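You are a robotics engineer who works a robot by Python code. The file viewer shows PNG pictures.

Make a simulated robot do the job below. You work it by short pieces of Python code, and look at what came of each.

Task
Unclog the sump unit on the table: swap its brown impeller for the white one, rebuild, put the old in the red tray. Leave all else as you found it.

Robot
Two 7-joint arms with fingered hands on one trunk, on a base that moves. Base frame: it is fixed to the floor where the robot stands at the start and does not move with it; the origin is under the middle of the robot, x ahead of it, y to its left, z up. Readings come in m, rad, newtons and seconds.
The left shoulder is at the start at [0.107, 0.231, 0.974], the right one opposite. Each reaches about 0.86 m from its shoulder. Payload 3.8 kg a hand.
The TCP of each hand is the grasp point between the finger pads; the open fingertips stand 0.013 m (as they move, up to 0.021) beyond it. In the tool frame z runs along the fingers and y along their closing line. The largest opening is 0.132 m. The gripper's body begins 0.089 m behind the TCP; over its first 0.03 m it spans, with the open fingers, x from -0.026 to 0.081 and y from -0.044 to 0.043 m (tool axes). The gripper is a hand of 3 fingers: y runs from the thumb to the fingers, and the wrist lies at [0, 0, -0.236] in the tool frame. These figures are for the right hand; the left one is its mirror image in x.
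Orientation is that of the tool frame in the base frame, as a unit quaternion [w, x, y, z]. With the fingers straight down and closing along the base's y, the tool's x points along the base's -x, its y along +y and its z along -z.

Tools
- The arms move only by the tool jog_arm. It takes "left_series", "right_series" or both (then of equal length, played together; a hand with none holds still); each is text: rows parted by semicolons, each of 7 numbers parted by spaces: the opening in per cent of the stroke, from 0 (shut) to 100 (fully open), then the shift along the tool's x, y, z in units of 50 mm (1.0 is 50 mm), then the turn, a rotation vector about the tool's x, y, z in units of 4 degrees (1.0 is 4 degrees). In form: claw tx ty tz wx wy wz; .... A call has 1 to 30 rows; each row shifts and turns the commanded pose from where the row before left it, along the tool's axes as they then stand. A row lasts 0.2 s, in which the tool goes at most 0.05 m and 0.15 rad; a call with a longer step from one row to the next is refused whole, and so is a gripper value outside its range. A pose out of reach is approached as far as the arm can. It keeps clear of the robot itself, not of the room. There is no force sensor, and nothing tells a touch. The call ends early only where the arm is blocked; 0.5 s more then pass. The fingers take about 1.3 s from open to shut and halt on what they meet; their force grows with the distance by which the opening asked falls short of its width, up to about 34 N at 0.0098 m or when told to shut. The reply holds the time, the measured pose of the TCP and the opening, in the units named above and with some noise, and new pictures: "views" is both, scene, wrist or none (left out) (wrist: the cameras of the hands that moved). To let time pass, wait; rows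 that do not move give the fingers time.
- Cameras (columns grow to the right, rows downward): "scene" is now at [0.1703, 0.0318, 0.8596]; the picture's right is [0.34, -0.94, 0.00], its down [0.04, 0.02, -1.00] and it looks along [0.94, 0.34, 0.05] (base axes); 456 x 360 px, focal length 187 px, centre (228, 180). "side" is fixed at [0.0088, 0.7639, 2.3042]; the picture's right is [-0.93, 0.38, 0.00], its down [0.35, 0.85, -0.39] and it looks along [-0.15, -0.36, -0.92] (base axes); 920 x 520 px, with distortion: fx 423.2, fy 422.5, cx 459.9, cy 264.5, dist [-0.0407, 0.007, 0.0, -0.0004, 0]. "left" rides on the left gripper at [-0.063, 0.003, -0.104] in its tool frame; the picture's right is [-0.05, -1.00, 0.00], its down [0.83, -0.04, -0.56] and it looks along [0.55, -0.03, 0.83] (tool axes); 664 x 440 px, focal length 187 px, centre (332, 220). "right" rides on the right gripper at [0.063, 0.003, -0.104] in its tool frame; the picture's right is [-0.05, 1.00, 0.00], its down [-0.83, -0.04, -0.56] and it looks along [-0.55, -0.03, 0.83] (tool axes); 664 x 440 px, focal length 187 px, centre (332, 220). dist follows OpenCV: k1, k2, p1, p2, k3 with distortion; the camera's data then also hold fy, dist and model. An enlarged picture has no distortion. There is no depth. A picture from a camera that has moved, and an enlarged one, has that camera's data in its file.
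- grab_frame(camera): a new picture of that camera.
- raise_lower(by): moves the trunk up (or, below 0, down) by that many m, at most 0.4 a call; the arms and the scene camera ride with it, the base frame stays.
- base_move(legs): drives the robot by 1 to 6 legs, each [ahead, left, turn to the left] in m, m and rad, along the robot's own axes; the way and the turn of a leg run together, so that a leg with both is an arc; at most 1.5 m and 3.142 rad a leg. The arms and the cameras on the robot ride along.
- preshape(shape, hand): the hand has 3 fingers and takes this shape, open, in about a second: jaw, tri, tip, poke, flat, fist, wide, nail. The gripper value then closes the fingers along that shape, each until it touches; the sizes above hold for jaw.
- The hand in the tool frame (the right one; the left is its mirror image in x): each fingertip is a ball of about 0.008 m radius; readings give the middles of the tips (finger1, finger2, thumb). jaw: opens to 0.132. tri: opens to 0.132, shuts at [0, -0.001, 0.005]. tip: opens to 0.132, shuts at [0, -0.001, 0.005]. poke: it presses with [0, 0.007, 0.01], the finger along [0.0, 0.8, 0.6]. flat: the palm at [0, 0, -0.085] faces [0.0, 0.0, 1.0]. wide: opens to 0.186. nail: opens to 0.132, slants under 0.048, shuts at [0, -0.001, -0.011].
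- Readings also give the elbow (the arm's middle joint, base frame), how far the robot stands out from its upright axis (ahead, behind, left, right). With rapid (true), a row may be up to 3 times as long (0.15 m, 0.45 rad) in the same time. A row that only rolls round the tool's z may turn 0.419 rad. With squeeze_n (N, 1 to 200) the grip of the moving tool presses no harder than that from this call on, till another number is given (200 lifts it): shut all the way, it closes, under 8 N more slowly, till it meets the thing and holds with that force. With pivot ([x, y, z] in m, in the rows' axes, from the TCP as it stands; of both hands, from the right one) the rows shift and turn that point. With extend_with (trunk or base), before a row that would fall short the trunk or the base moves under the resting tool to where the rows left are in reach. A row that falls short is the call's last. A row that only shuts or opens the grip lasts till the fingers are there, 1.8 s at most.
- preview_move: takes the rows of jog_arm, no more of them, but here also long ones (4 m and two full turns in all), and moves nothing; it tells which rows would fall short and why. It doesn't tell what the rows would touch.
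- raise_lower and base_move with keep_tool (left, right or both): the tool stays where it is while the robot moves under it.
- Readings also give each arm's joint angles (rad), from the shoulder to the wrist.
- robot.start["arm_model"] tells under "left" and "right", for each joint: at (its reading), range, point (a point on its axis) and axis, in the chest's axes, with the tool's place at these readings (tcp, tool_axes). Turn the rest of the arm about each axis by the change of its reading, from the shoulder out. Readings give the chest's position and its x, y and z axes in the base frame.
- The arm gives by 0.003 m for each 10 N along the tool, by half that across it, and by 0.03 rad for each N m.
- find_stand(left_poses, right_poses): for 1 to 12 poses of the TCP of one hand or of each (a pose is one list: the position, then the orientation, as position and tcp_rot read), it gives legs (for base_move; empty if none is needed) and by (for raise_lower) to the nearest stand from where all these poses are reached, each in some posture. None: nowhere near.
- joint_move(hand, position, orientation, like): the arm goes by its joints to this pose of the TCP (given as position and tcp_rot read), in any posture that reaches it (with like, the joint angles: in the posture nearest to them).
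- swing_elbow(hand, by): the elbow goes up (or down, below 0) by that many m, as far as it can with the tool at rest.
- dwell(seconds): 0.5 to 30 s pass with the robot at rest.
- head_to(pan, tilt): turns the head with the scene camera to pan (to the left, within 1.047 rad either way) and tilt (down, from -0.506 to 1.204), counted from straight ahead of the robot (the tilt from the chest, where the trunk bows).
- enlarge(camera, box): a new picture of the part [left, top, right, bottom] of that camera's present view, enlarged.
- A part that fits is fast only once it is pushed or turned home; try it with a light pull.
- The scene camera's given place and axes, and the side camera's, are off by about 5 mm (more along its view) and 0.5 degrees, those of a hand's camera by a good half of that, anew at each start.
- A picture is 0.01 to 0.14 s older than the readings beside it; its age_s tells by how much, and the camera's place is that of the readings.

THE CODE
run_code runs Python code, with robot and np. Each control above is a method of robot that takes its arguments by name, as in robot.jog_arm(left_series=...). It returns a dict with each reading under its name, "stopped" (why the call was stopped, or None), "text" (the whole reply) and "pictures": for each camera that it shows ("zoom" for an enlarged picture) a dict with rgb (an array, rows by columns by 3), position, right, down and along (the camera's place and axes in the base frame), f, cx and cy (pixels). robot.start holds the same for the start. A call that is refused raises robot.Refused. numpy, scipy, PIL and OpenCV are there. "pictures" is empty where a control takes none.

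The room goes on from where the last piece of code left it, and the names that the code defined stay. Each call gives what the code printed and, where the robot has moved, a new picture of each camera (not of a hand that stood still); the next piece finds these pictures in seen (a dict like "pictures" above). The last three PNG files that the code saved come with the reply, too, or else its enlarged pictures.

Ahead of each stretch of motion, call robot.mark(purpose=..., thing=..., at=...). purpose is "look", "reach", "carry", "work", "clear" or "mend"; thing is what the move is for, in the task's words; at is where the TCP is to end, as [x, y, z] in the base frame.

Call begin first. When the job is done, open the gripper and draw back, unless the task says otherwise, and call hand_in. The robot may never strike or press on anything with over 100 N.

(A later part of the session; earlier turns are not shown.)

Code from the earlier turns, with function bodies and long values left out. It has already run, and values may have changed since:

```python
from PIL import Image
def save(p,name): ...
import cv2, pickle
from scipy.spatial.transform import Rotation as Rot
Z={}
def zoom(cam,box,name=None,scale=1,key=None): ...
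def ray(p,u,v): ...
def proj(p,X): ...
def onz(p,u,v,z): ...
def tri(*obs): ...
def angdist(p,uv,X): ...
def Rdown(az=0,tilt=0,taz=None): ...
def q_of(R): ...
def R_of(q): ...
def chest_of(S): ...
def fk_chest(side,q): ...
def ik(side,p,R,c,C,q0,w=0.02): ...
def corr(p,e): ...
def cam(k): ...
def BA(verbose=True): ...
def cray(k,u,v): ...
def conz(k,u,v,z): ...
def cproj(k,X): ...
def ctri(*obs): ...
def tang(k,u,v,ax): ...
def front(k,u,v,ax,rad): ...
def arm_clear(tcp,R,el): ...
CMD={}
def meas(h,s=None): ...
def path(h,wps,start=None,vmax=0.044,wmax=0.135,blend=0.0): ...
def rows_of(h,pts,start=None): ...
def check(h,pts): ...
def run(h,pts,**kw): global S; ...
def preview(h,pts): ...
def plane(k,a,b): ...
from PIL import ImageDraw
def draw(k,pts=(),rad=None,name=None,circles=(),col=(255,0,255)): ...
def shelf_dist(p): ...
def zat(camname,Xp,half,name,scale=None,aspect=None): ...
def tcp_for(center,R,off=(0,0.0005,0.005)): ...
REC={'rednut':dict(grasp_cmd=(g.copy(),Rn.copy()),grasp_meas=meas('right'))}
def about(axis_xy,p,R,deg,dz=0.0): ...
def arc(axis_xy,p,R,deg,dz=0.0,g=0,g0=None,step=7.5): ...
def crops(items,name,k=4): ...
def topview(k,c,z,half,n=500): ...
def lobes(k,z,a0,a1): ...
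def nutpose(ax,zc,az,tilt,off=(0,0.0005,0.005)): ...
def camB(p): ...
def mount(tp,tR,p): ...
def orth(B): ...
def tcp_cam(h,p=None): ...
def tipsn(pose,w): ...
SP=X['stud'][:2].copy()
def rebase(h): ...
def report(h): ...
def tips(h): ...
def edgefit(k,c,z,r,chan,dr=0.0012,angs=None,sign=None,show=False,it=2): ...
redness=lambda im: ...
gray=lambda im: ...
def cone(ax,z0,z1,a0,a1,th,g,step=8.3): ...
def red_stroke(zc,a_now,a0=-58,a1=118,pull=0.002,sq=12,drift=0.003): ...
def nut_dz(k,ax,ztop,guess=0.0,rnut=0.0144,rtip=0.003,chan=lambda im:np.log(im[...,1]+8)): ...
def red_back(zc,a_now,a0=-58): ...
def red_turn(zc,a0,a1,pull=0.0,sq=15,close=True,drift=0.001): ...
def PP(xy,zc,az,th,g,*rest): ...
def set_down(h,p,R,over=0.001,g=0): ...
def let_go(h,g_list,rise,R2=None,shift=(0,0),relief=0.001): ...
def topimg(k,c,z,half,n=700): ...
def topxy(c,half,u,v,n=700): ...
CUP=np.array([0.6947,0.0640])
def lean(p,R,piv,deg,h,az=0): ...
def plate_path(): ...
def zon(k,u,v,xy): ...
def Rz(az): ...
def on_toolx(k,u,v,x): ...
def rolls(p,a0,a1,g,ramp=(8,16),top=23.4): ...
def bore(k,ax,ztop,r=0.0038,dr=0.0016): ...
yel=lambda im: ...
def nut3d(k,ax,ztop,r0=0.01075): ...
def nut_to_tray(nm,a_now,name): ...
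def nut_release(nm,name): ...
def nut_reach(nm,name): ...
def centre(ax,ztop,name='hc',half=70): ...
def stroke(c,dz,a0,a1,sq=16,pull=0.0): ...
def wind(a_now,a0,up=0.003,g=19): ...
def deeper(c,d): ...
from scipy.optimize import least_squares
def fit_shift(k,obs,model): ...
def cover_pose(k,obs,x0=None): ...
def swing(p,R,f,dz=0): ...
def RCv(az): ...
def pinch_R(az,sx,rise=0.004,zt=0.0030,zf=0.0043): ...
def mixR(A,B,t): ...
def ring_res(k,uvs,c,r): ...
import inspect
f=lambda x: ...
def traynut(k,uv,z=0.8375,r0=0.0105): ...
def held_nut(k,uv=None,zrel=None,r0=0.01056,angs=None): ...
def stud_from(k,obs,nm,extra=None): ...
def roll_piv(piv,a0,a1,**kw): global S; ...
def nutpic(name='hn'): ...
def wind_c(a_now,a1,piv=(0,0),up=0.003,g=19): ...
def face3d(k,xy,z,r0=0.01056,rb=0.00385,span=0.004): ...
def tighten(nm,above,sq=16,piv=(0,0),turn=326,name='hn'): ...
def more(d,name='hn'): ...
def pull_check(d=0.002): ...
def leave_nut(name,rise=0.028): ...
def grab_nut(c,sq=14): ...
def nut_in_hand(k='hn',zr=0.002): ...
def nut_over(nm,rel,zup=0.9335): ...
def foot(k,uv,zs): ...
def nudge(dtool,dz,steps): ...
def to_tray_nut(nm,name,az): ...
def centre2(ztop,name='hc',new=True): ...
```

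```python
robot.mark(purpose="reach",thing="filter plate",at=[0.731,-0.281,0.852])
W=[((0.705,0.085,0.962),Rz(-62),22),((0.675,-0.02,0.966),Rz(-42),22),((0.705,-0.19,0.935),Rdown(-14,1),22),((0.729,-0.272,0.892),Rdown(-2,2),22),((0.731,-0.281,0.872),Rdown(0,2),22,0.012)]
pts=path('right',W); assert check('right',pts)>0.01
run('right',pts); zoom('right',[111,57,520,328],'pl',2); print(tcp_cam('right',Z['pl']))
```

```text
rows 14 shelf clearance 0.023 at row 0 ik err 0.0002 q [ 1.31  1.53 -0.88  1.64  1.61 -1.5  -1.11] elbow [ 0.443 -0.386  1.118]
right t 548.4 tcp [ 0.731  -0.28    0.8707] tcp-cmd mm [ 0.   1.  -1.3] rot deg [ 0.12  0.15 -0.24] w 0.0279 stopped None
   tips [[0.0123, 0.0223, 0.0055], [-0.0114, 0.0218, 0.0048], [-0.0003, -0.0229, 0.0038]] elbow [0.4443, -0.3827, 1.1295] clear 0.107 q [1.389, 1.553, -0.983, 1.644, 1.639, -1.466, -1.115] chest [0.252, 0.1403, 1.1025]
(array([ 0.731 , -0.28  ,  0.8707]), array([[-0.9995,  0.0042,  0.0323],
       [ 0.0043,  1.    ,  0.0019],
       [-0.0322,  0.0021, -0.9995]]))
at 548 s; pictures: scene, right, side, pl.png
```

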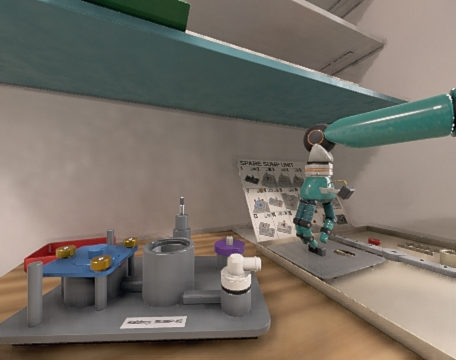

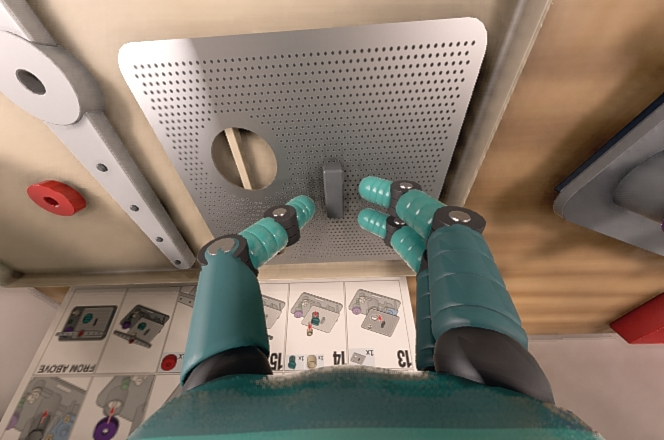

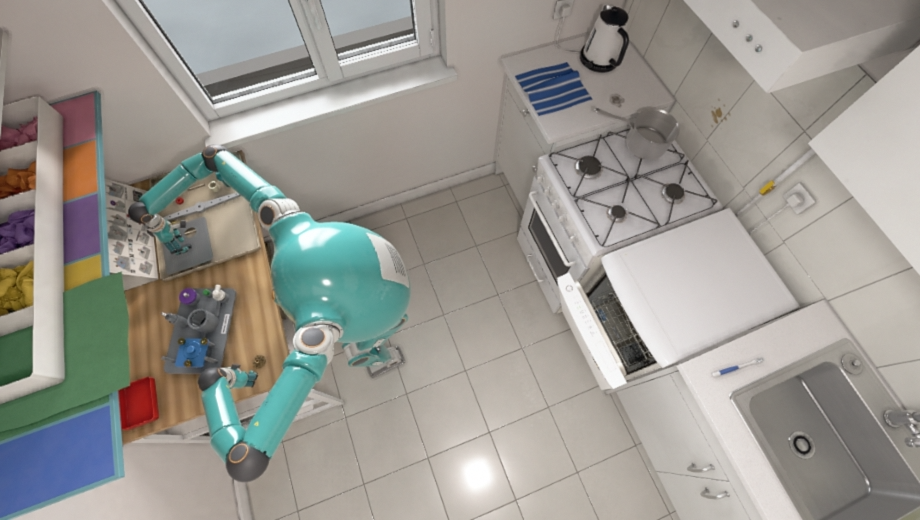

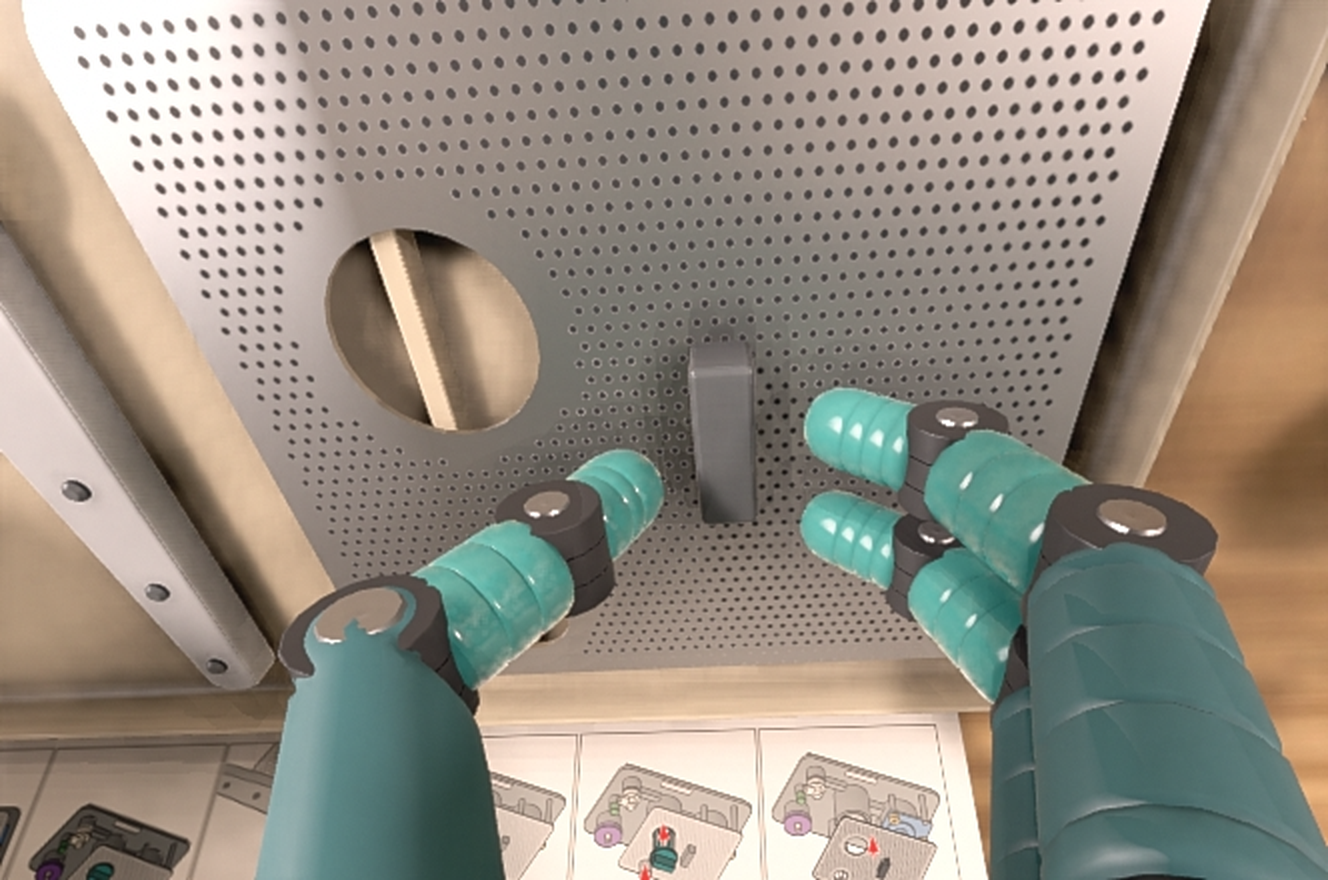

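```python
from scipy import ndimage as ndi
from scipy.spatial import cKDTree
def dots(k,smax=9):
    im=Z[k]['rgb'].astype(np.float32); g=im.mean(-1); sat=(im.max(-1)-im.min(-1))/(g+1)
    bg=cv2.medianBlur(g.astype(np.uint8),31).astype(np.float32); d=cv2.GaussianBlur((bg-g)/(bg+1),(0,0),1.0)
    m=(d>0.2)&(cv2.blur(sat,(15,15))<0.2); lab,n=ndi.label(m); ids=np.arange(1,n+1); A=ndi.sum(m,lab,ids)
    c=np.array(ndi.center_of_mass(np.clip(d,0,None),lab,ids))[:,::-1]+0.5; sl=ndi.find_objects(lab)
    ok=np.array([6<a<260 and max(s[0].stop-s[0].start,s[1].stop-s[1].start)<22 for a,s in zip(A,sl)])
    return c[ok]
D0=dots('pl_g'); ZP=0.9195
PD=np.array([conz('pl_g',u,v,ZP) for u,v in D0]); pref,Rref=tcp_cam('right',Z['pl_g']); print(len(PD),pref)
tr=cKDTree(PD); dd,_=tr.query(PD,k=4); keep=(np.abs(dd[:,1]-np.median(dd[:,1]))<0.0004)&(np.abs(dd[:,2]-np.median(dd[:,1]))<0.0006); PD=PD[keep]; print(len(PD),np.median(dd[:,1]))
hc_,hr_,e=edgefit('pl_g',conz('pl_g',408,472,ZP)[:2],ZP,0.0235,lambda im:im.mean(-1),dr=0.002,it=3,sign=1); print('cup hole',hc_,hr_,e,CUP)
PC=np.r_[pref[:2],ZP]   # model origin
def plate_pose(k,x0,obs=None):
    T=lambda x,P:(P-PC)@Rot.from_rotvec(x[3:]).as_matrix().T+x[:3]
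    x=np.array(x0,float); xs=[1e-3]*3+[1e-2]*3
    if obs:
        P=np.array([o[0] for o in obs]); U=np.array([o[1] for o in obs],float); x00=x.copy()
        x=least_squares(lambda x:np.r_[(cproj(k,T(x,P))-U).ravel(),(x[3:5]-x00[3:5])/0.01],x,x_scale=xs).x
    D=dots(k); t=cKDTree(D)
    for thr in (7,5,3,2):
        d,j=t.query(cproj(k,T(x,PD))); m=d<thr
        r=least_squares(lambda x:(cproj(k,T(x,PD[m]))-D[j[m]]).ravel(),x,x_scale=xs,loss='soft_l1'); x=r.x
    print('dots',m.sum(),'of',len(D),'rms %.2f'%np.sqrt(np.mean(r.fun**2)),'t',np.round(x[:3],4),'euler',np.round(Rot.from_rotvec(x[3:]).as_euler('xyz',degrees=True),2))
    return x[:3],Rot.from_rotvec(x[3:]).as_matrix()
obs=[(conz('pl_g',433,322,ZP),(456,194)),(conz('pl_g',583,810,ZP),(587,651)),(conz('pl_g',553,579,ZP),(565,412)),(conz('pl_g',277,333,ZP),(319,202))]
t,Rp=plate_pose('pl',np.r_[0.731,-0.281,0.835,0,0,np.radians(21.5)],obs)
pgp=t+Rp@(pref-PC); Rgp=Rp@Rref; print(pgp,Rgp)
```

```text
1170 [0.7406 0.1149 0.9377]
1104 0.0039940653529418
cup hole [0.6946 0.0635] 0.02330330441508528 8.475606366181027e-05 [0.6947 0.064 ]
dots 235 of 1236 rms 0.15 t [ 0.7315 -0.2813  0.8354] euler [ 0.03  0.06 21.74]
[ 0.7316 -0.2813  0.8536] [[-0.9994 -0.0004  0.0358]
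 [-0.0005  1.     -0.0023]
 [-0.0358 -0.0023 -0.9994]]
at 548 s; pictures: none, as the robot has not moved
```

```python
im=Image.fromarray(Z['pl']['rgb']).copy(); d=ImageDraw.Draw(im)
for u,v in cproj('pl',(PD-PC)@Rp.T+t): d.ellipse([u-1.5,v-1.5,u+1.5,v+1.5],fill=(255,0,0))
for u,v in dots('pl'): d.ellipse([u-1,v-1,u+1,v+1],fill=(0,255,0))
im.save('ov.png')
```

```text
at 548 s; pictures: ov.png
```

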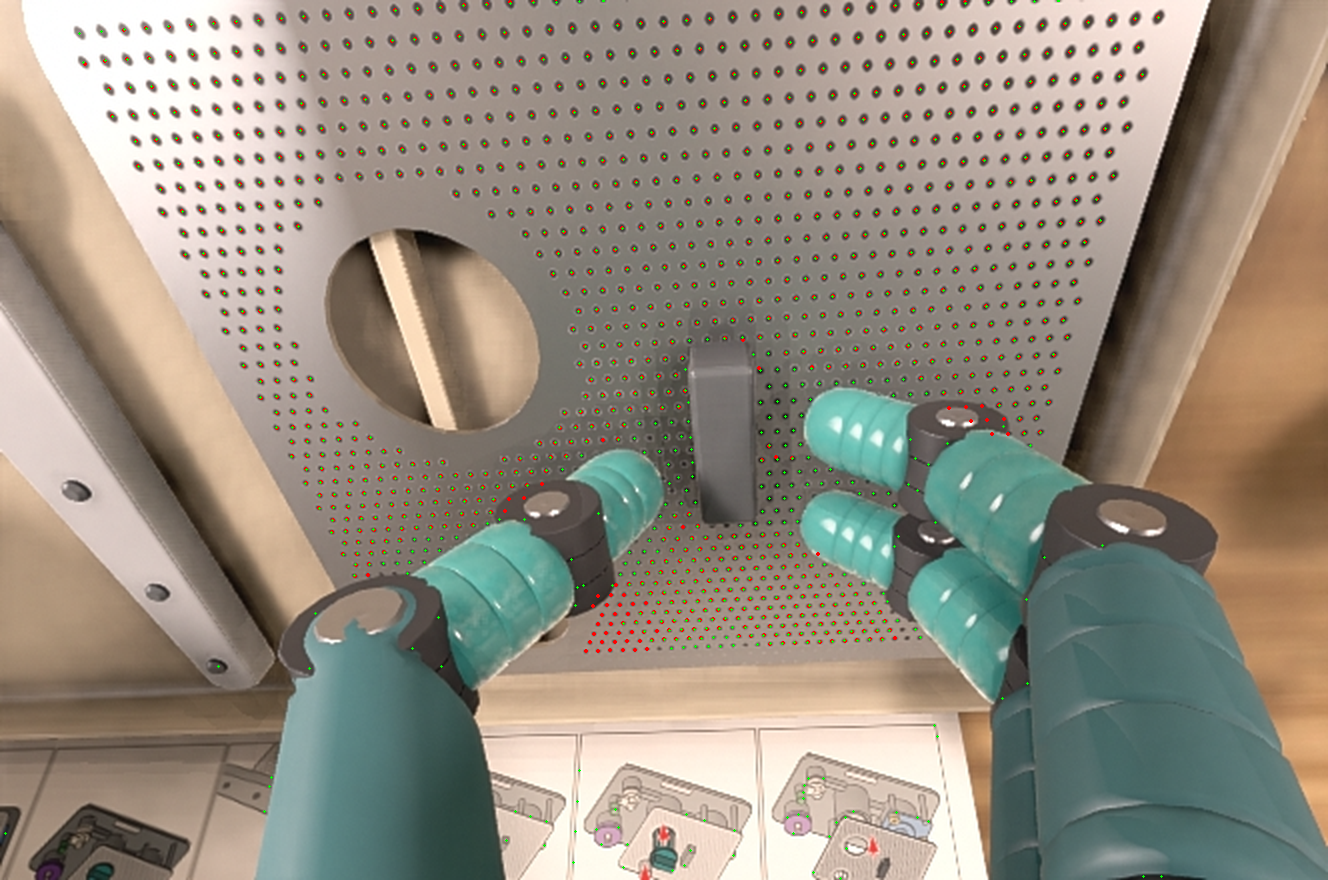

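```python
CMD['right']=tcp_cam('right',Z['pl']); q=pgp+[0,0.0003,-0.0005]
run('right',[(q+[0,0,0.008],Rgp,22),(q+[0,0,0.002],Rgp,22),(q,Rgp,22),(q,Rgp,0),(q,Rgp,0)],squeeze_n=25)
Zr=Z['pl_g']; zoom('right',[111,20,520,291],'pl',2)
pm,Rm=tcp_cam('right',Z['pl']); Q=Rm@Rref.T
def pl_guess(k):
    pm,Rm=tcp_cam('right',Z[k]); Q=Rm@PLR[1]; return np.r_[pm+Rm@PLR[0],Rot.from_matrix(Q).as_rotvec()]
PLR=(Rref.T@(PC-pref),Rref.T.copy())
def pl_fit(k='pl',update=True):
    global PLR
    t,Rp=plate_pose(k,pl_guess(k)); pm,Rm=tcp_cam('right',Z[k]); new=(Rm.T@(t-pm),Rm.T@Rp)
    print('plate in tool mm',np.round(new[0]*1000,1),'turn vs first grasp deg',np.round(np.degrees(Rot.from_matrix(new[1]@Rref).as_rotvec()),2))
    if update: PLR=new
    return t,Rp
t,Rp=pl_fit(); print(Rref.T@(PC-pref))
```

```text
right t 550.7 tcp [ 0.7297 -0.281   0.8542] tcp-cmd mm [-1.9  0.   1.1] rot deg [-0.2   0.28  0.18] w 0.0094 stopped None
   tips [[0.0111, 0.0115, 0.0049], [-0.0125, 0.0113, 0.0052], [-0.0004, -0.0125, 0.0041]] elbow [0.4462, -0.3867, 1.122] clear 0.123 q [1.36, 1.545, -0.993, 1.648, 1.614, -1.431, -1.115] chest [0.252, 0.1403, 1.1025]
dots 150 of 1051 rms 0.76 t [ 0.7297 -0.2796  0.8362] euler [-0.06  1.94 20.93]
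plate in tool mm [ 0.5  1.5 18. ] turn vs first grasp deg [0.59 1.44 0.97]
[0.0007 0.     0.0182]
at 551 s; pictures: scene, right, side, pl.png
```

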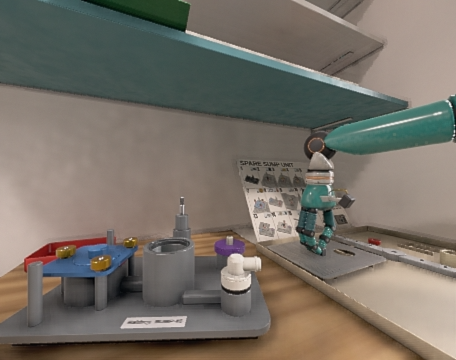

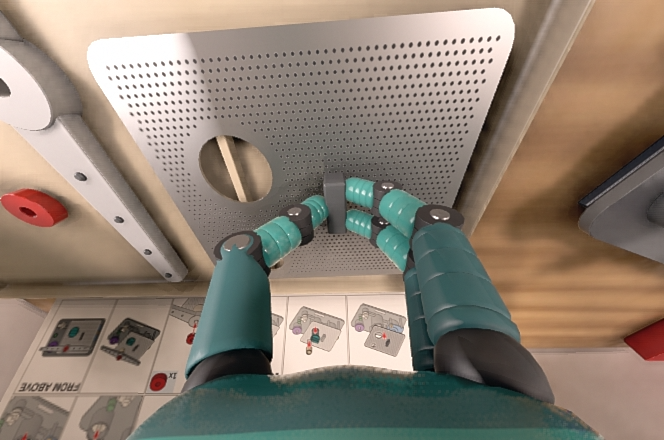

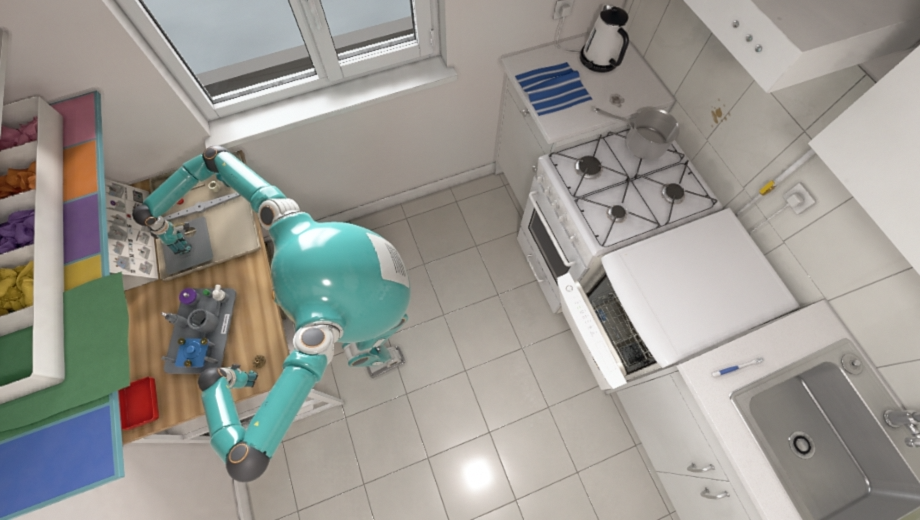

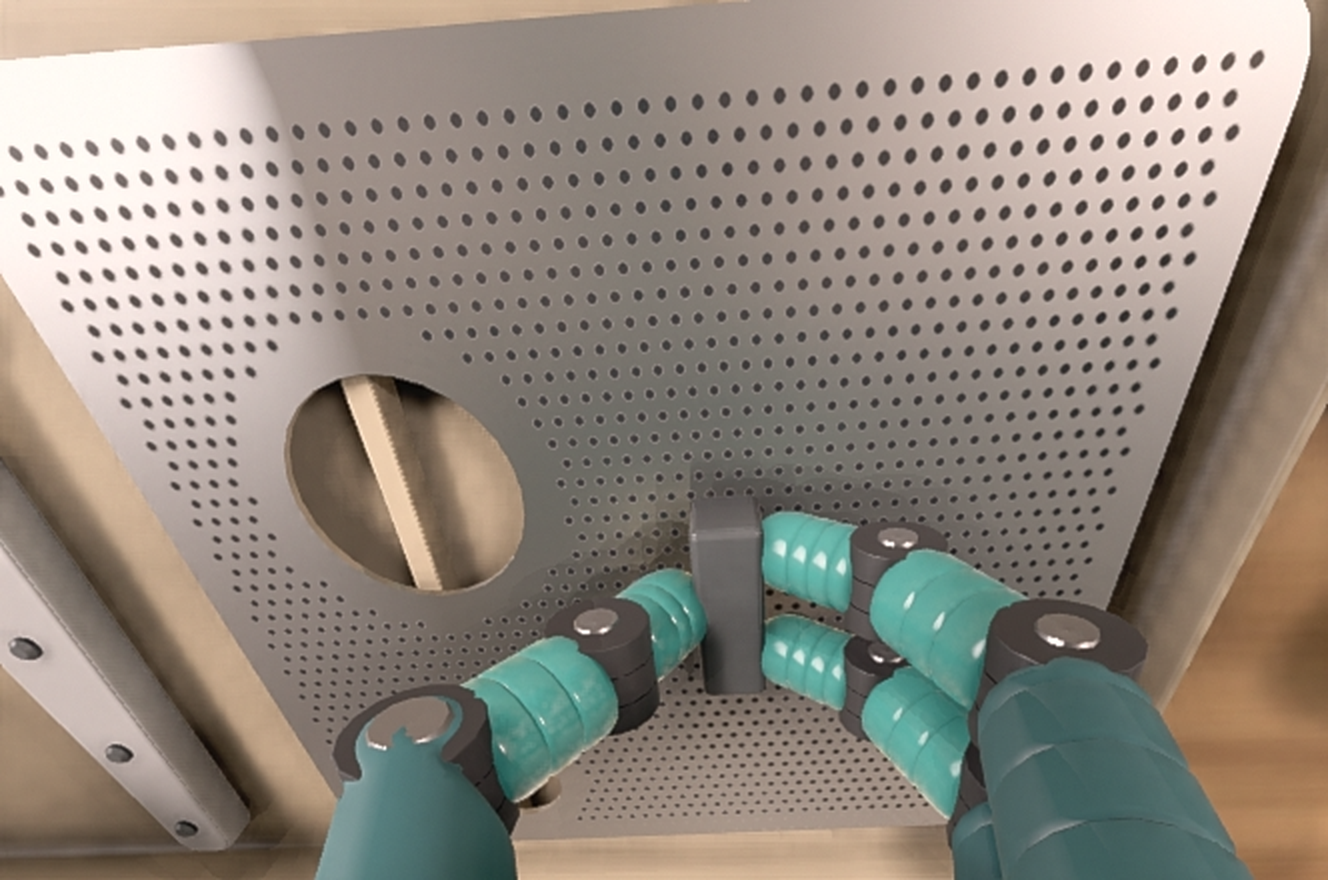

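```python
SEED=[conz('pl_g',433,322,ZP),conz('pl_g',583,810,ZP),conz('pl_g',1266,50,ZP),conz('pl_g',277,333,ZP)]
def pl_fit(k='pl',seeds=None,update=True):
    global PLR
    t,Rp=plate_pose(k,pl_guess(k),list(zip(SEED,seeds)) if seeds else None); pm,Rm=tcp_cam('right',Z[k]); new=(Rm.T@(t-pm),Rm.T@Rp)
    d,_=cKDTree(dots(k)).query(cproj(k,(PD-PC)@Rp.T+t))
    print('matched',int(np.count_nonzero(d<1)),'plate in tool mm',np.round(new[0]*1000,1),'turn vs first grasp deg',np.round(np.degrees(Rot.from_matrix(new[1]@Rref).as_rotvec()),2))
    if update: PLR=new
    return t,Rp
PLR=(Rref.T@(PC-pref),Rref.T.copy())
t,Rp=pl_fit(seeds=[(427,335),(580,818),(1257,59),(272,345)]); print(len(PD),PD.shape)
```

```text
dots 989 of 1051 rms 0.14 t [ 0.7313 -0.2816  0.837 ] euler [-0.19  0.27 22.34]
matched 985 plate in tool mm [-1.  -0.5 17.2] turn vs first grasp deg [ 0.07 -0.17 -0.43]
1104 (1104, 3)
at 551 s; pictures: none, as the robot has not moved
```

```python
robot.mark(purpose="carry",thing="filter plate",at=[0.740,0.116,0.937])
p,R=CMD['right']
run('right',path('right',[(p+[0,0,0.005],R,0,0.005),(p+[-0.002,0.002,0.035],R,0,0.015)]))
zoom('right',[111,20,520,291],'pl',2); t,Rp=pl_fit()
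zoom('right',[255,248,305,281],'ph',1.6)
Hs=t+Rp@(np.r_[SP[:2],ZP]-PC); draw('ph',[Hs],circles=[(Hs,0.013)])
```

```text
right t 551.9 tcp [ 0.7264 -0.2786  0.8892] tcp-cmd mm [-3.2  0.4  1.2] rot deg [-0.18  0.16  0.1 ] w 0.0093 stopped None
   tips [[0.0116, 0.0122, 0.0048], [-0.0125, 0.0113, 0.0052], [-0.0001, -0.0134, 0.0034]] elbow [0.4385, -0.3855, 1.1319] clear 0.089 q [1.403, 1.574, -0.956, 1.667, 1.648, -1.506, -1.108] chest [0.2519, 0.1403, 1.1025]
dots 1048 of 1131 rms 0.14 t [ 0.7282 -0.2794  0.872 ] euler [-1.52 -0.33 22.22]
matched 1045 plate in tool mm [-1.3 -0.7 17.3] turn vs first grasp deg [ 1.1 -1.1 -0.4]
at 552 s; pictures: scene, right, side, pl.png, ph.png
```

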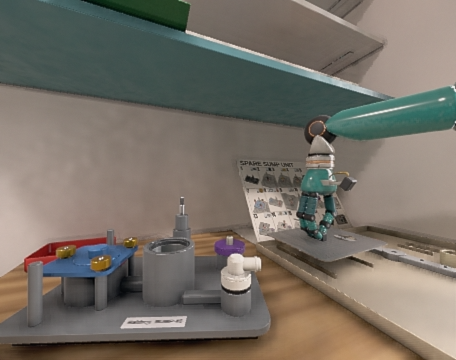

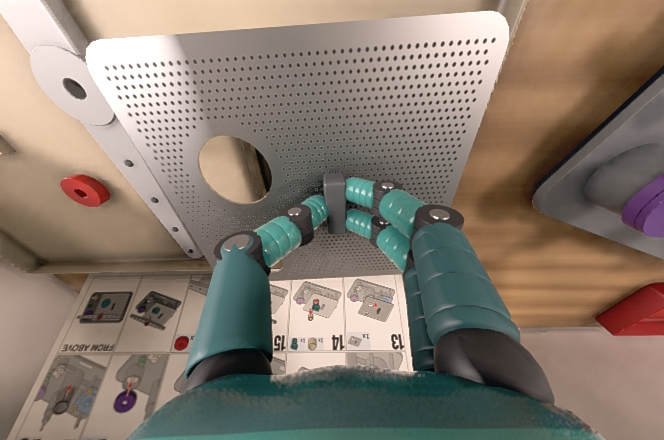

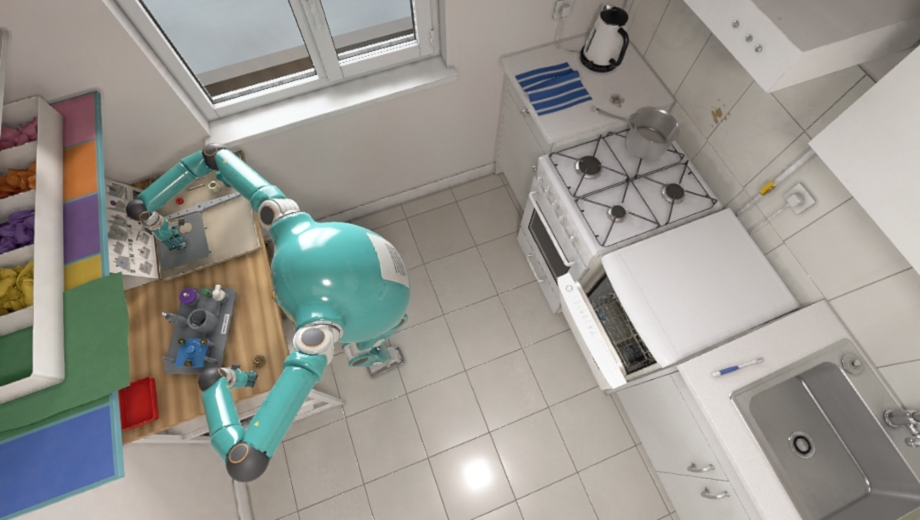

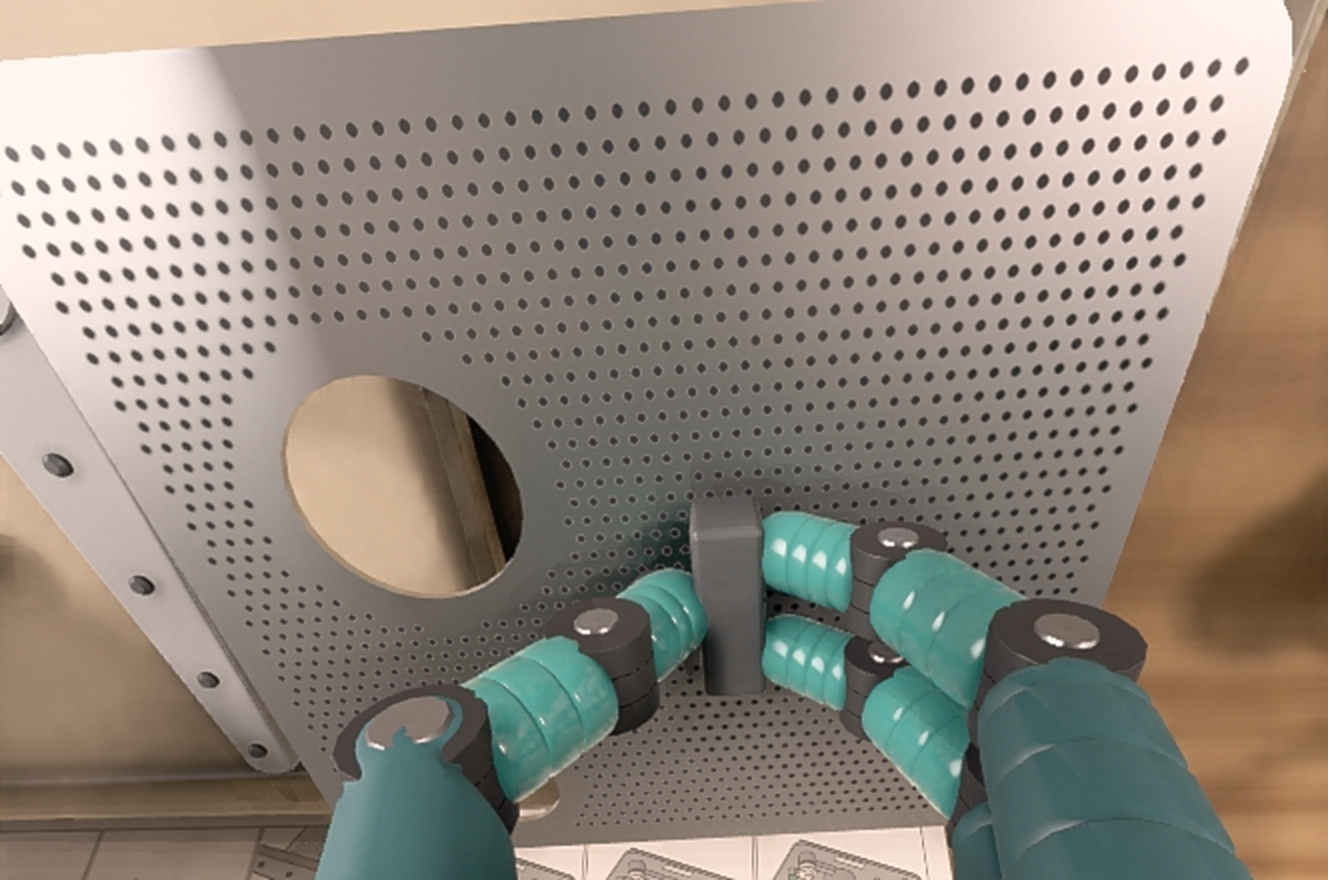

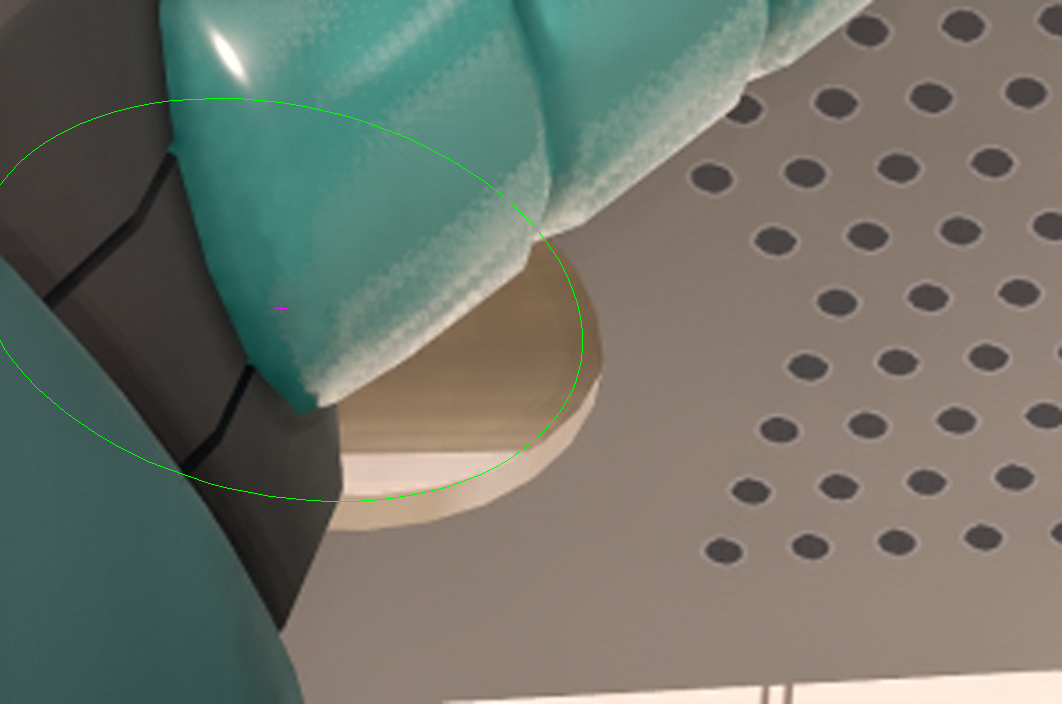

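```python
def onplate(k,u,v,t,Rp):
    o=cam(k)['position']; r=cray(k,u,v); r=r[1] if isinstance(r,tuple) else r; n=Rp[:,2]
    X=o+r*((t-o)@n)/(r@n); return Rp.T@(X-t)+PC
E=np.array([onplate('ph',u,v,t,Rp) for u,v in [(553,241),(580,283),(598,325),(602,365),(592,408),(562,453),(515,489),(465,511),(405,526),(340,530)]])
f=least_squares(lambda x:np.linalg.norm(E[:,:2]-x[:2],axis=1)-x[2],[*SP[:2],0.013],x_scale=1e-3); print(f.x,np.round(f.fun*1e3,2))
for r_ in (0.0125,0.013,0.0135): 
    f=least_squares(lambda x:np.linalg.norm(E[:,:2]-x[:2],axis=1)-r_,SP[:2],x_scale=1e-3); print(r_,f.x,np.round(f.fun*1e3,2))
def pl_tcp(t,Rp):
    R=Rp@PLR[1].T; return t-R@PLR[0],R
print(pl_tcp(PC,np.eye(3)),SP)
```

```text
[0.7757 0.0312 0.0133] [ 0.03 -0.07  0.01  0.03  0.02  0.   -0.02 -0.03  0.03  0.  ]
0.0125 [0.7765 0.0317] [ 0.33  0.07  0.02 -0.05 -0.12 -0.16 -0.12 -0.04  0.16  0.31]
0.013 [0.776  0.0314] [ 0.13 -0.02  0.01  0.   -0.03 -0.05 -0.06 -0.04  0.07  0.11]
0.0135 [0.7755 0.0311] [-0.05 -0.11  0.01  0.05  0.06  0.05  0.01 -0.03 -0.01 -0.08]
(array([0.7393, 0.1158, 0.9367]), array([[-0.9263,  0.376 ,  0.0228],
       [ 0.3763,  0.9264,  0.0091],
       [-0.0177,  0.017 , -0.9997]])) [0.7743 0.0316]
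at 552 s; pictures: none, as the robot has not moved
```

```python
HS=np.array([0.7757,0.0312,ZP]); HCUP=np.r_[hc_,ZP]
def pl_pose(hole,tilt,yaw=0.0,az=-22):
    "TCP pose that puts the plate's spindle hole (top face) at hole, leaning by tilt"
    ax=np.array([np.sin(np.radians(az)),-np.cos(np.radians(az)),0]); Q=Rot.from_rotvec(ax*np.radians(tilt)).as_matrix()@Rot.from_euler('z',yaw,degrees=True).as_matrix()
    return pl_tcp(np.array(hole)-Q@(HS-PC),Q)
def fix(R): return R@Rref.T@PLR[1].T
def pl_clear(pts,start=None):
    prev=start or CMD['right']; worst={}
    obst={'spindle':(SP[0],SP[1],0.978,0.006),'elbow':(0.635,-0.02,0.925,0.03),'purple':(0.745,-0.055,0.915,0.03),'post1':(0.69,0.21,0.917,0.008),'post2':(0.825,0.157,0.917,0.008)}
    for i,(p,R,g) in enumerate(pts):
        for s in np.linspace(0.1,1,10):
            pp=prev[0]+(p-prev[0])*s; RR=prev[1]@Rot.from_rotvec(Rot.from_matrix(prev[1].T@R).as_rotvec()*s).as_matrix()
            t=pp+RR@PLR[0]; Q=RR@PLR[1]
            for n,(x,y,z,r) in obst.items():
                m=Q.T@(np.array([x,y,z])-t); mt=Rref.T@m
                if abs(mt[0])<0.095+r and -0.125-r<mt[1]<0.092+r:
                    c_=-m[2]-0.0025-r*np.hypot(*Q[2,:2])
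                    if c_<worst.get(n,(9,))[0]: worst[n]=(round(c_,4),i)
        prev=(p,R)
    print(worst)
dirn=np.array([np.cos(np.radians(158)),np.sin(np.radians(158)),0]); H0=np.r_[SP[:2],0.987]
W=[((0.705,-0.25,0.945),fix(Rdown(-2,4)),0),((0.665,-0.13,0.987),fix(Rdown(-8,7)),0),((0.675,0.0,0.992),fix(Rdown(-17,11)),0),(*pl_pose(H0+0.02*dirn+[-0.004,-0.012,0],11),0),(*pl_pose(H0,11),0,0.012)]
pts=path('right',W); print(check('right',pts)); pl_clear(pts); print(pts[-1][0])
```

```text
rows 14 shelf clearance 0.009 at row 13 ik err 0.0000 q [ 2.    0.71 -1.09  1.65  1.49 -1.82  0.18] elbow [ 0.615 -0.15   1.154]
0.00878850599440175
{'purple': (np.float64(0.0404), 4), 'elbow': (np.float64(0.0308), 5), 'spindle': (np.float64(0.0025), 7), 'post1': (np.float64(0.037), 13), 'post2': (np.float64(0.0647), 13)}
[0.736  0.117  0.9914]
at 552 s; pictures: none, as the robot has not moved
```

```python
for tl,hz in ((12,0.987),(13,0.987),(14,0.987),(13,0.986)):
    H0=np.r_[SP[:2],hz]
    W=[((0.70,-0.25,0.945),fix(Rdown(-2,4)),0),((0.655,-0.13,0.992),fix(Rdown(-8,9)),0),((0.668,0.0,0.997),fix(Rdown(-17,tl+2)),0),(*pl_pose(H0+0.02*dirn+[-0.004,-0.012,0],tl),0),(*pl_pose(H0,tl),0,0.012)]
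    pts=path('right',W); check('right',pts); pl_clear(pts); print(tl,hz,pts[-1][0])
```

```text
rows 14 shelf clearance 0.011 at row 13 ik err 0.0000 q [ 2.    0.7  -1.09  1.67  1.47 -1.82  0.19] elbow [ 0.615 -0.15   1.153]
{'purple': (np.float64(0.0449), 4), 'elbow': (np.float64(0.0321), 12), 'spindle': (np.float64(0.0051), 13), 'post1': (np.float64(0.0342), 13), 'post2': (np.float64(0.0643), 13)}
12 0.987 [0.7359 0.117  0.9903]
rows 14 shelf clearance 0.014 at row 13 ik err 0.0000 q [ 2.    0.7  -1.09  1.68  1.45 -1.82  0.2 ] elbow [ 0.616 -0.149  1.152]
{'purple': (np.float64(0.0449), 4), 'elbow': (np.float64(0.0297), 12), 'spindle': (np.float64(0.0049), 13), 'post1': (np.float64(0.0313), 13), 'post2': (np.float64(0.0639), 13)}
13 0.987 [0.7358 0.117  0.9891]
rows 14 shelf clearance 0.017 at row 13 ik err 0.0000 q [ 2.    0.7  -1.1   1.69  1.44 -1.82  0.21] elbow [ 0.616 -0.149  1.152]
{'purple': (np.float64(0.0449), 4), 'elbow': (np.float64(0.0273), 12), 'spindle': (np.float64(0.0048), 13), 'post1': (np.float64(0.0284), 13), 'post2': (np.float64(0.0635), 13)}
14 0.987 [0.7358 0.117  0.9879]
rows 14 shelf clearance 0.015 at row 13 ik err 0.0000 q [ 2.    0.7  -1.09  1.68  1.45 -1.82  0.2 ] elbow [ 0.616 -0.149  1.152]
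{'purple': (np.float64(0.0449), 4), 'elbow': (np.float64(0.0287), 12), 'spindle': (np.float64(0.0039), 13), 'post1': (np.float64(0.0303), 13), 'post2': (np.float64(0.0629), 13)}
13 0.986 [0.7358 0.117  0.9881]
at 552 s; pictures: none, as the robot has not moved
```

```python
tl=13; H0=np.r_[SP[:2],0.987]
W=[((0.70,-0.25,0.945),fix(Rdown(-2,4)),0),((0.655,-0.13,0.992),fix(Rdown(-8,9)),0),((0.661,-0.06,0.996),fix(Rdown(-13,12.5)),0)]
run('right',path('right',W)); old=PLR
zoom('right',[111,20,520,291],'pl',2); t,Rp=pl_fit()
assert np.degrees(Rot.from_matrix(old[1].T@PLR[1]).magnitude())<1.5
W=[((0.668,0.0,0.997),fix(Rdown(-17,tl+2)),0),(*pl_pose(H0+0.02*dirn+[-0.004,-0.012,0],tl),0,0.035),(*pl_pose(H0,tl),0,0.012)]
pts=path('right',W); assert check('right',pts)>0.01; pl_clear(pts)
run('right',pts); zoom('right',[111,20,520,291],'pl',2); t,Rp=pl_fit()
print('hole',t+Rp@(HS-PC)); zat('scene',np.r_[SP[:2],0.975],30,'sc')
```

```text
right t 554.1 tcp [ 0.6595 -0.0622  0.9957] tcp-cmd mm [-1.5 -2.2 -0.3] rot deg [-0.06  0.37 -0.03] w 0.0094 stopped None
   tips [[0.0116, 0.0122, 0.0048], [-0.0125, 0.0113, 0.0052], [-0.0001, -0.0134, 0.0034]] elbow [0.5147, -0.333, 1.1574] clear 0.083 q [1.754, 1.312, -0.888, 2.176, 1.662, -1.756, -0.058] chest [0.2496, 0.1397, 1.1055]
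dots 992 of 1076 rms 0.13 t [ 0.6639 -0.0636  0.979 ] euler [-4.2  -9.13  8.98]
matched 989 plate in tool mm [-1.3 -0.7 17.3] turn vs first grasp deg [ 1.59 -1.09 -0.39]
rows 8 shelf clearance 0.014 at row 7 ik err 0.0000 q [ 1.98  0.7  -1.09  1.68  1.45 -1.81  0.2 ] elbow [ 0.613 -0.151  1.154]
{'elbow': (np.float64(0.0297), 6), 'purple': (np.float64(0.0625), 7), 'spindle': (np.float64(0.0049), 7), 'post1': (np.float64(0.0313), 7), 'post2': (np.float64(0.0639), 7)}
right t 556.1 tcp [0.7334 0.1166 0.9876] tcp-cmd mm [-2.4 -0.3 -1.5] rot deg [0.   0.1  0.08] w 0.0094 stopped None
   tips [[0.0116, 0.0122, 0.0048], [-0.0125, 0.0113, 0.0052], [-0.0001, -0.0134, 0.0034]] elbow [0.6077, -0.1543, 1.1773] clear 0.016 q [2.044, 0.74, -1.199, 1.702, 1.51, -1.721, 0.211] chest [0.2503, 0.1398, 1.1072]
dots 1064 of 1159 rms 0.13 t [0.7383 0.1143 0.9712] euler [ -5.19 -11.89   0.61]
matched 1061 plate in tool mm [-1.4 -0.7 17.2] turn vs first grasp deg [ 1.84 -1.14 -0.4 ]
hole [0.772  0.0313 0.9858]
at 556 s; pictures: scene, right, side, pl.png, sc.png
```

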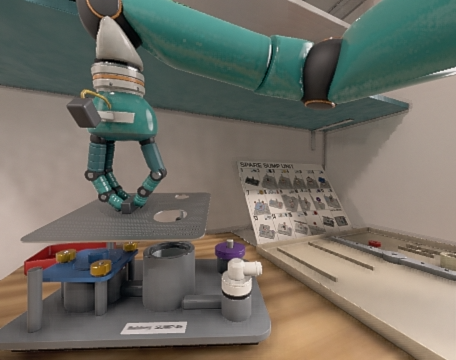

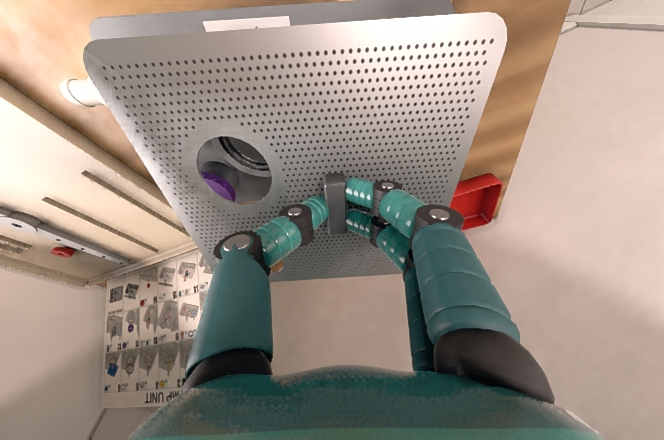

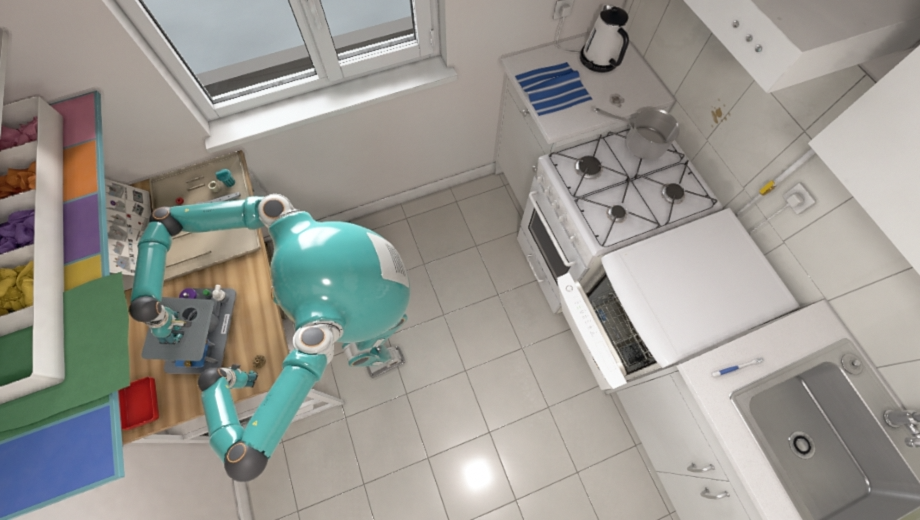

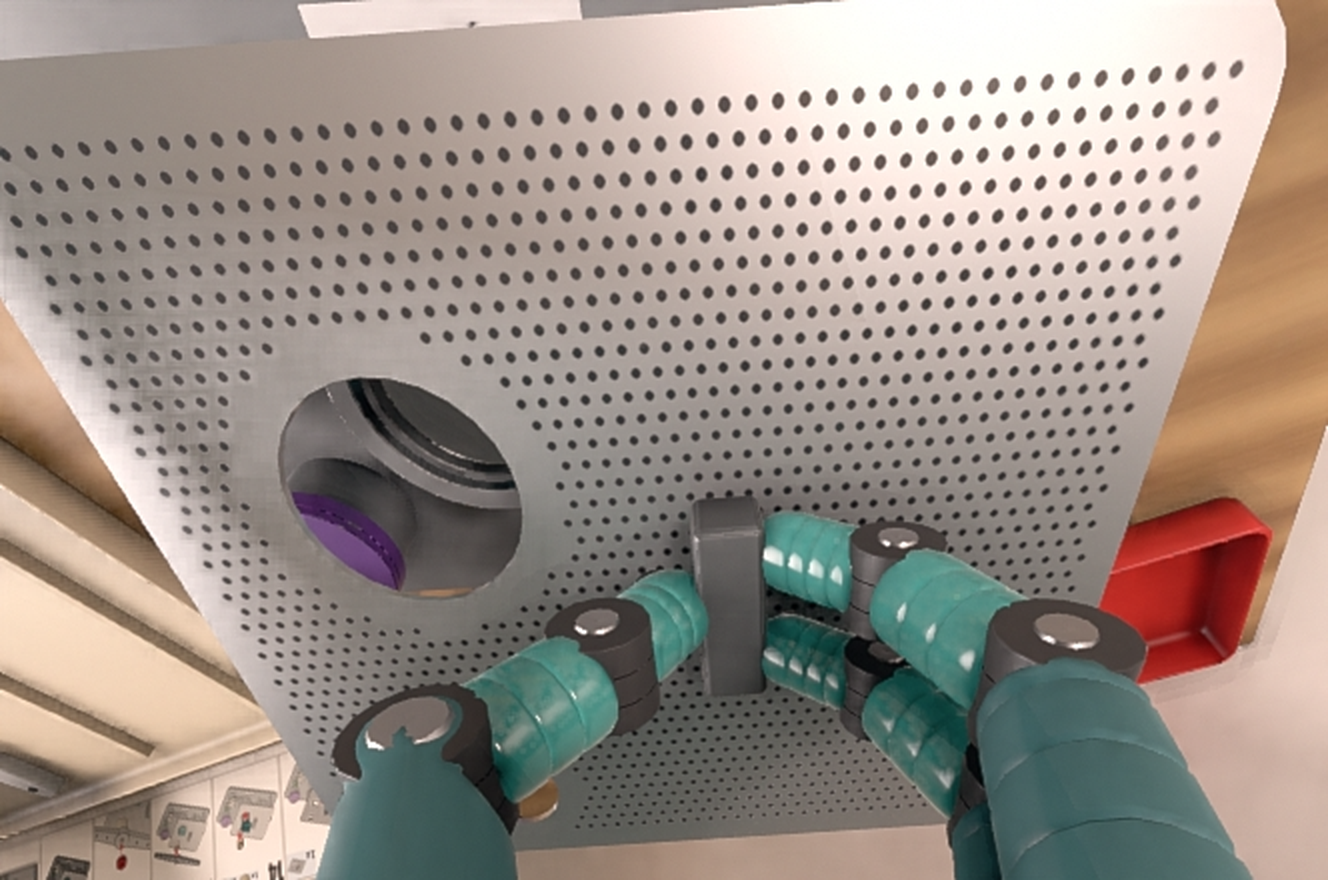

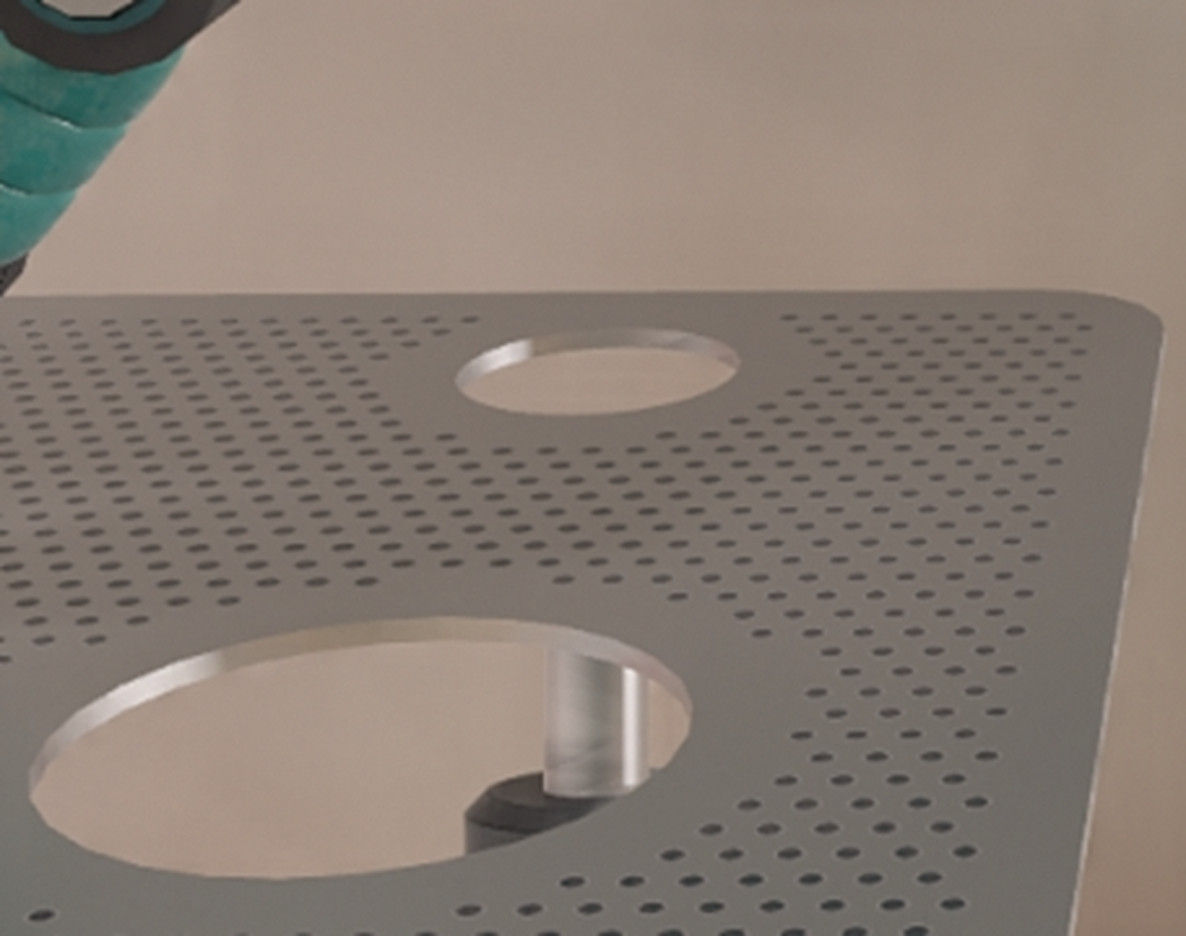

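```python
W=[(*pl_pose(np.r_[SP[:2]+[0.001,0],hz],dg),0,0.014) for hz,dg in ((0.976,10),(0.966,6.5),(0.956,2.5),(0.9495,0))]
pts=path('right',W); assert check('right',pts)>0.008
run('right',pts); zoom('right',[111,20,520,291],'pl',2); t,Rp=pl_fit()
print('hole',t+Rp@(HS-PC),'cup hole',t+Rp@(HCUP-PC)); zat('scene',np.r_[SP[:2],0.945],30,'sc')
```

```text
rows 4 shelf clearance 0.011 at row 2 ik err 0.0000 q [ 1.97  0.72 -1.16  1.53  1.64 -1.7   0.06] elbow [ 0.613 -0.158  1.153]
right t 557.4 tcp [0.737  0.1146 0.9657] tcp-cmd mm [-1.7 -1.5 -1. ] rot deg [-0.12  0.18  0.01] w 0.0094 stopped None
   tips [[0.0116, 0.0122, 0.0048], [-0.0125, 0.0113, 0.0052], [-0.0001, -0.0134, 0.0034]] elbow [0.6123, -0.1576, 1.1486] clear 0.012 q [1.963, 0.73, -1.152, 1.541, 1.642, -1.705, 0.07] chest [0.2501, 0.1396, 1.1072]
dots 1067 of 1159 rms 0.12 t [0.7385 0.1136 0.9485] euler [-0.05 -0.05 -0.07]
matched 1064 plate in tool mm [-1.4 -0.8 17.2] turn vs first grasp deg [ 1.7  -1.32 -0.32]
hole [0.7735 0.0299 0.9486] cup hole [0.6925 0.0623 0.9485]
at 557 s; pictures: scene, right, side, pl.png, sc.png
```

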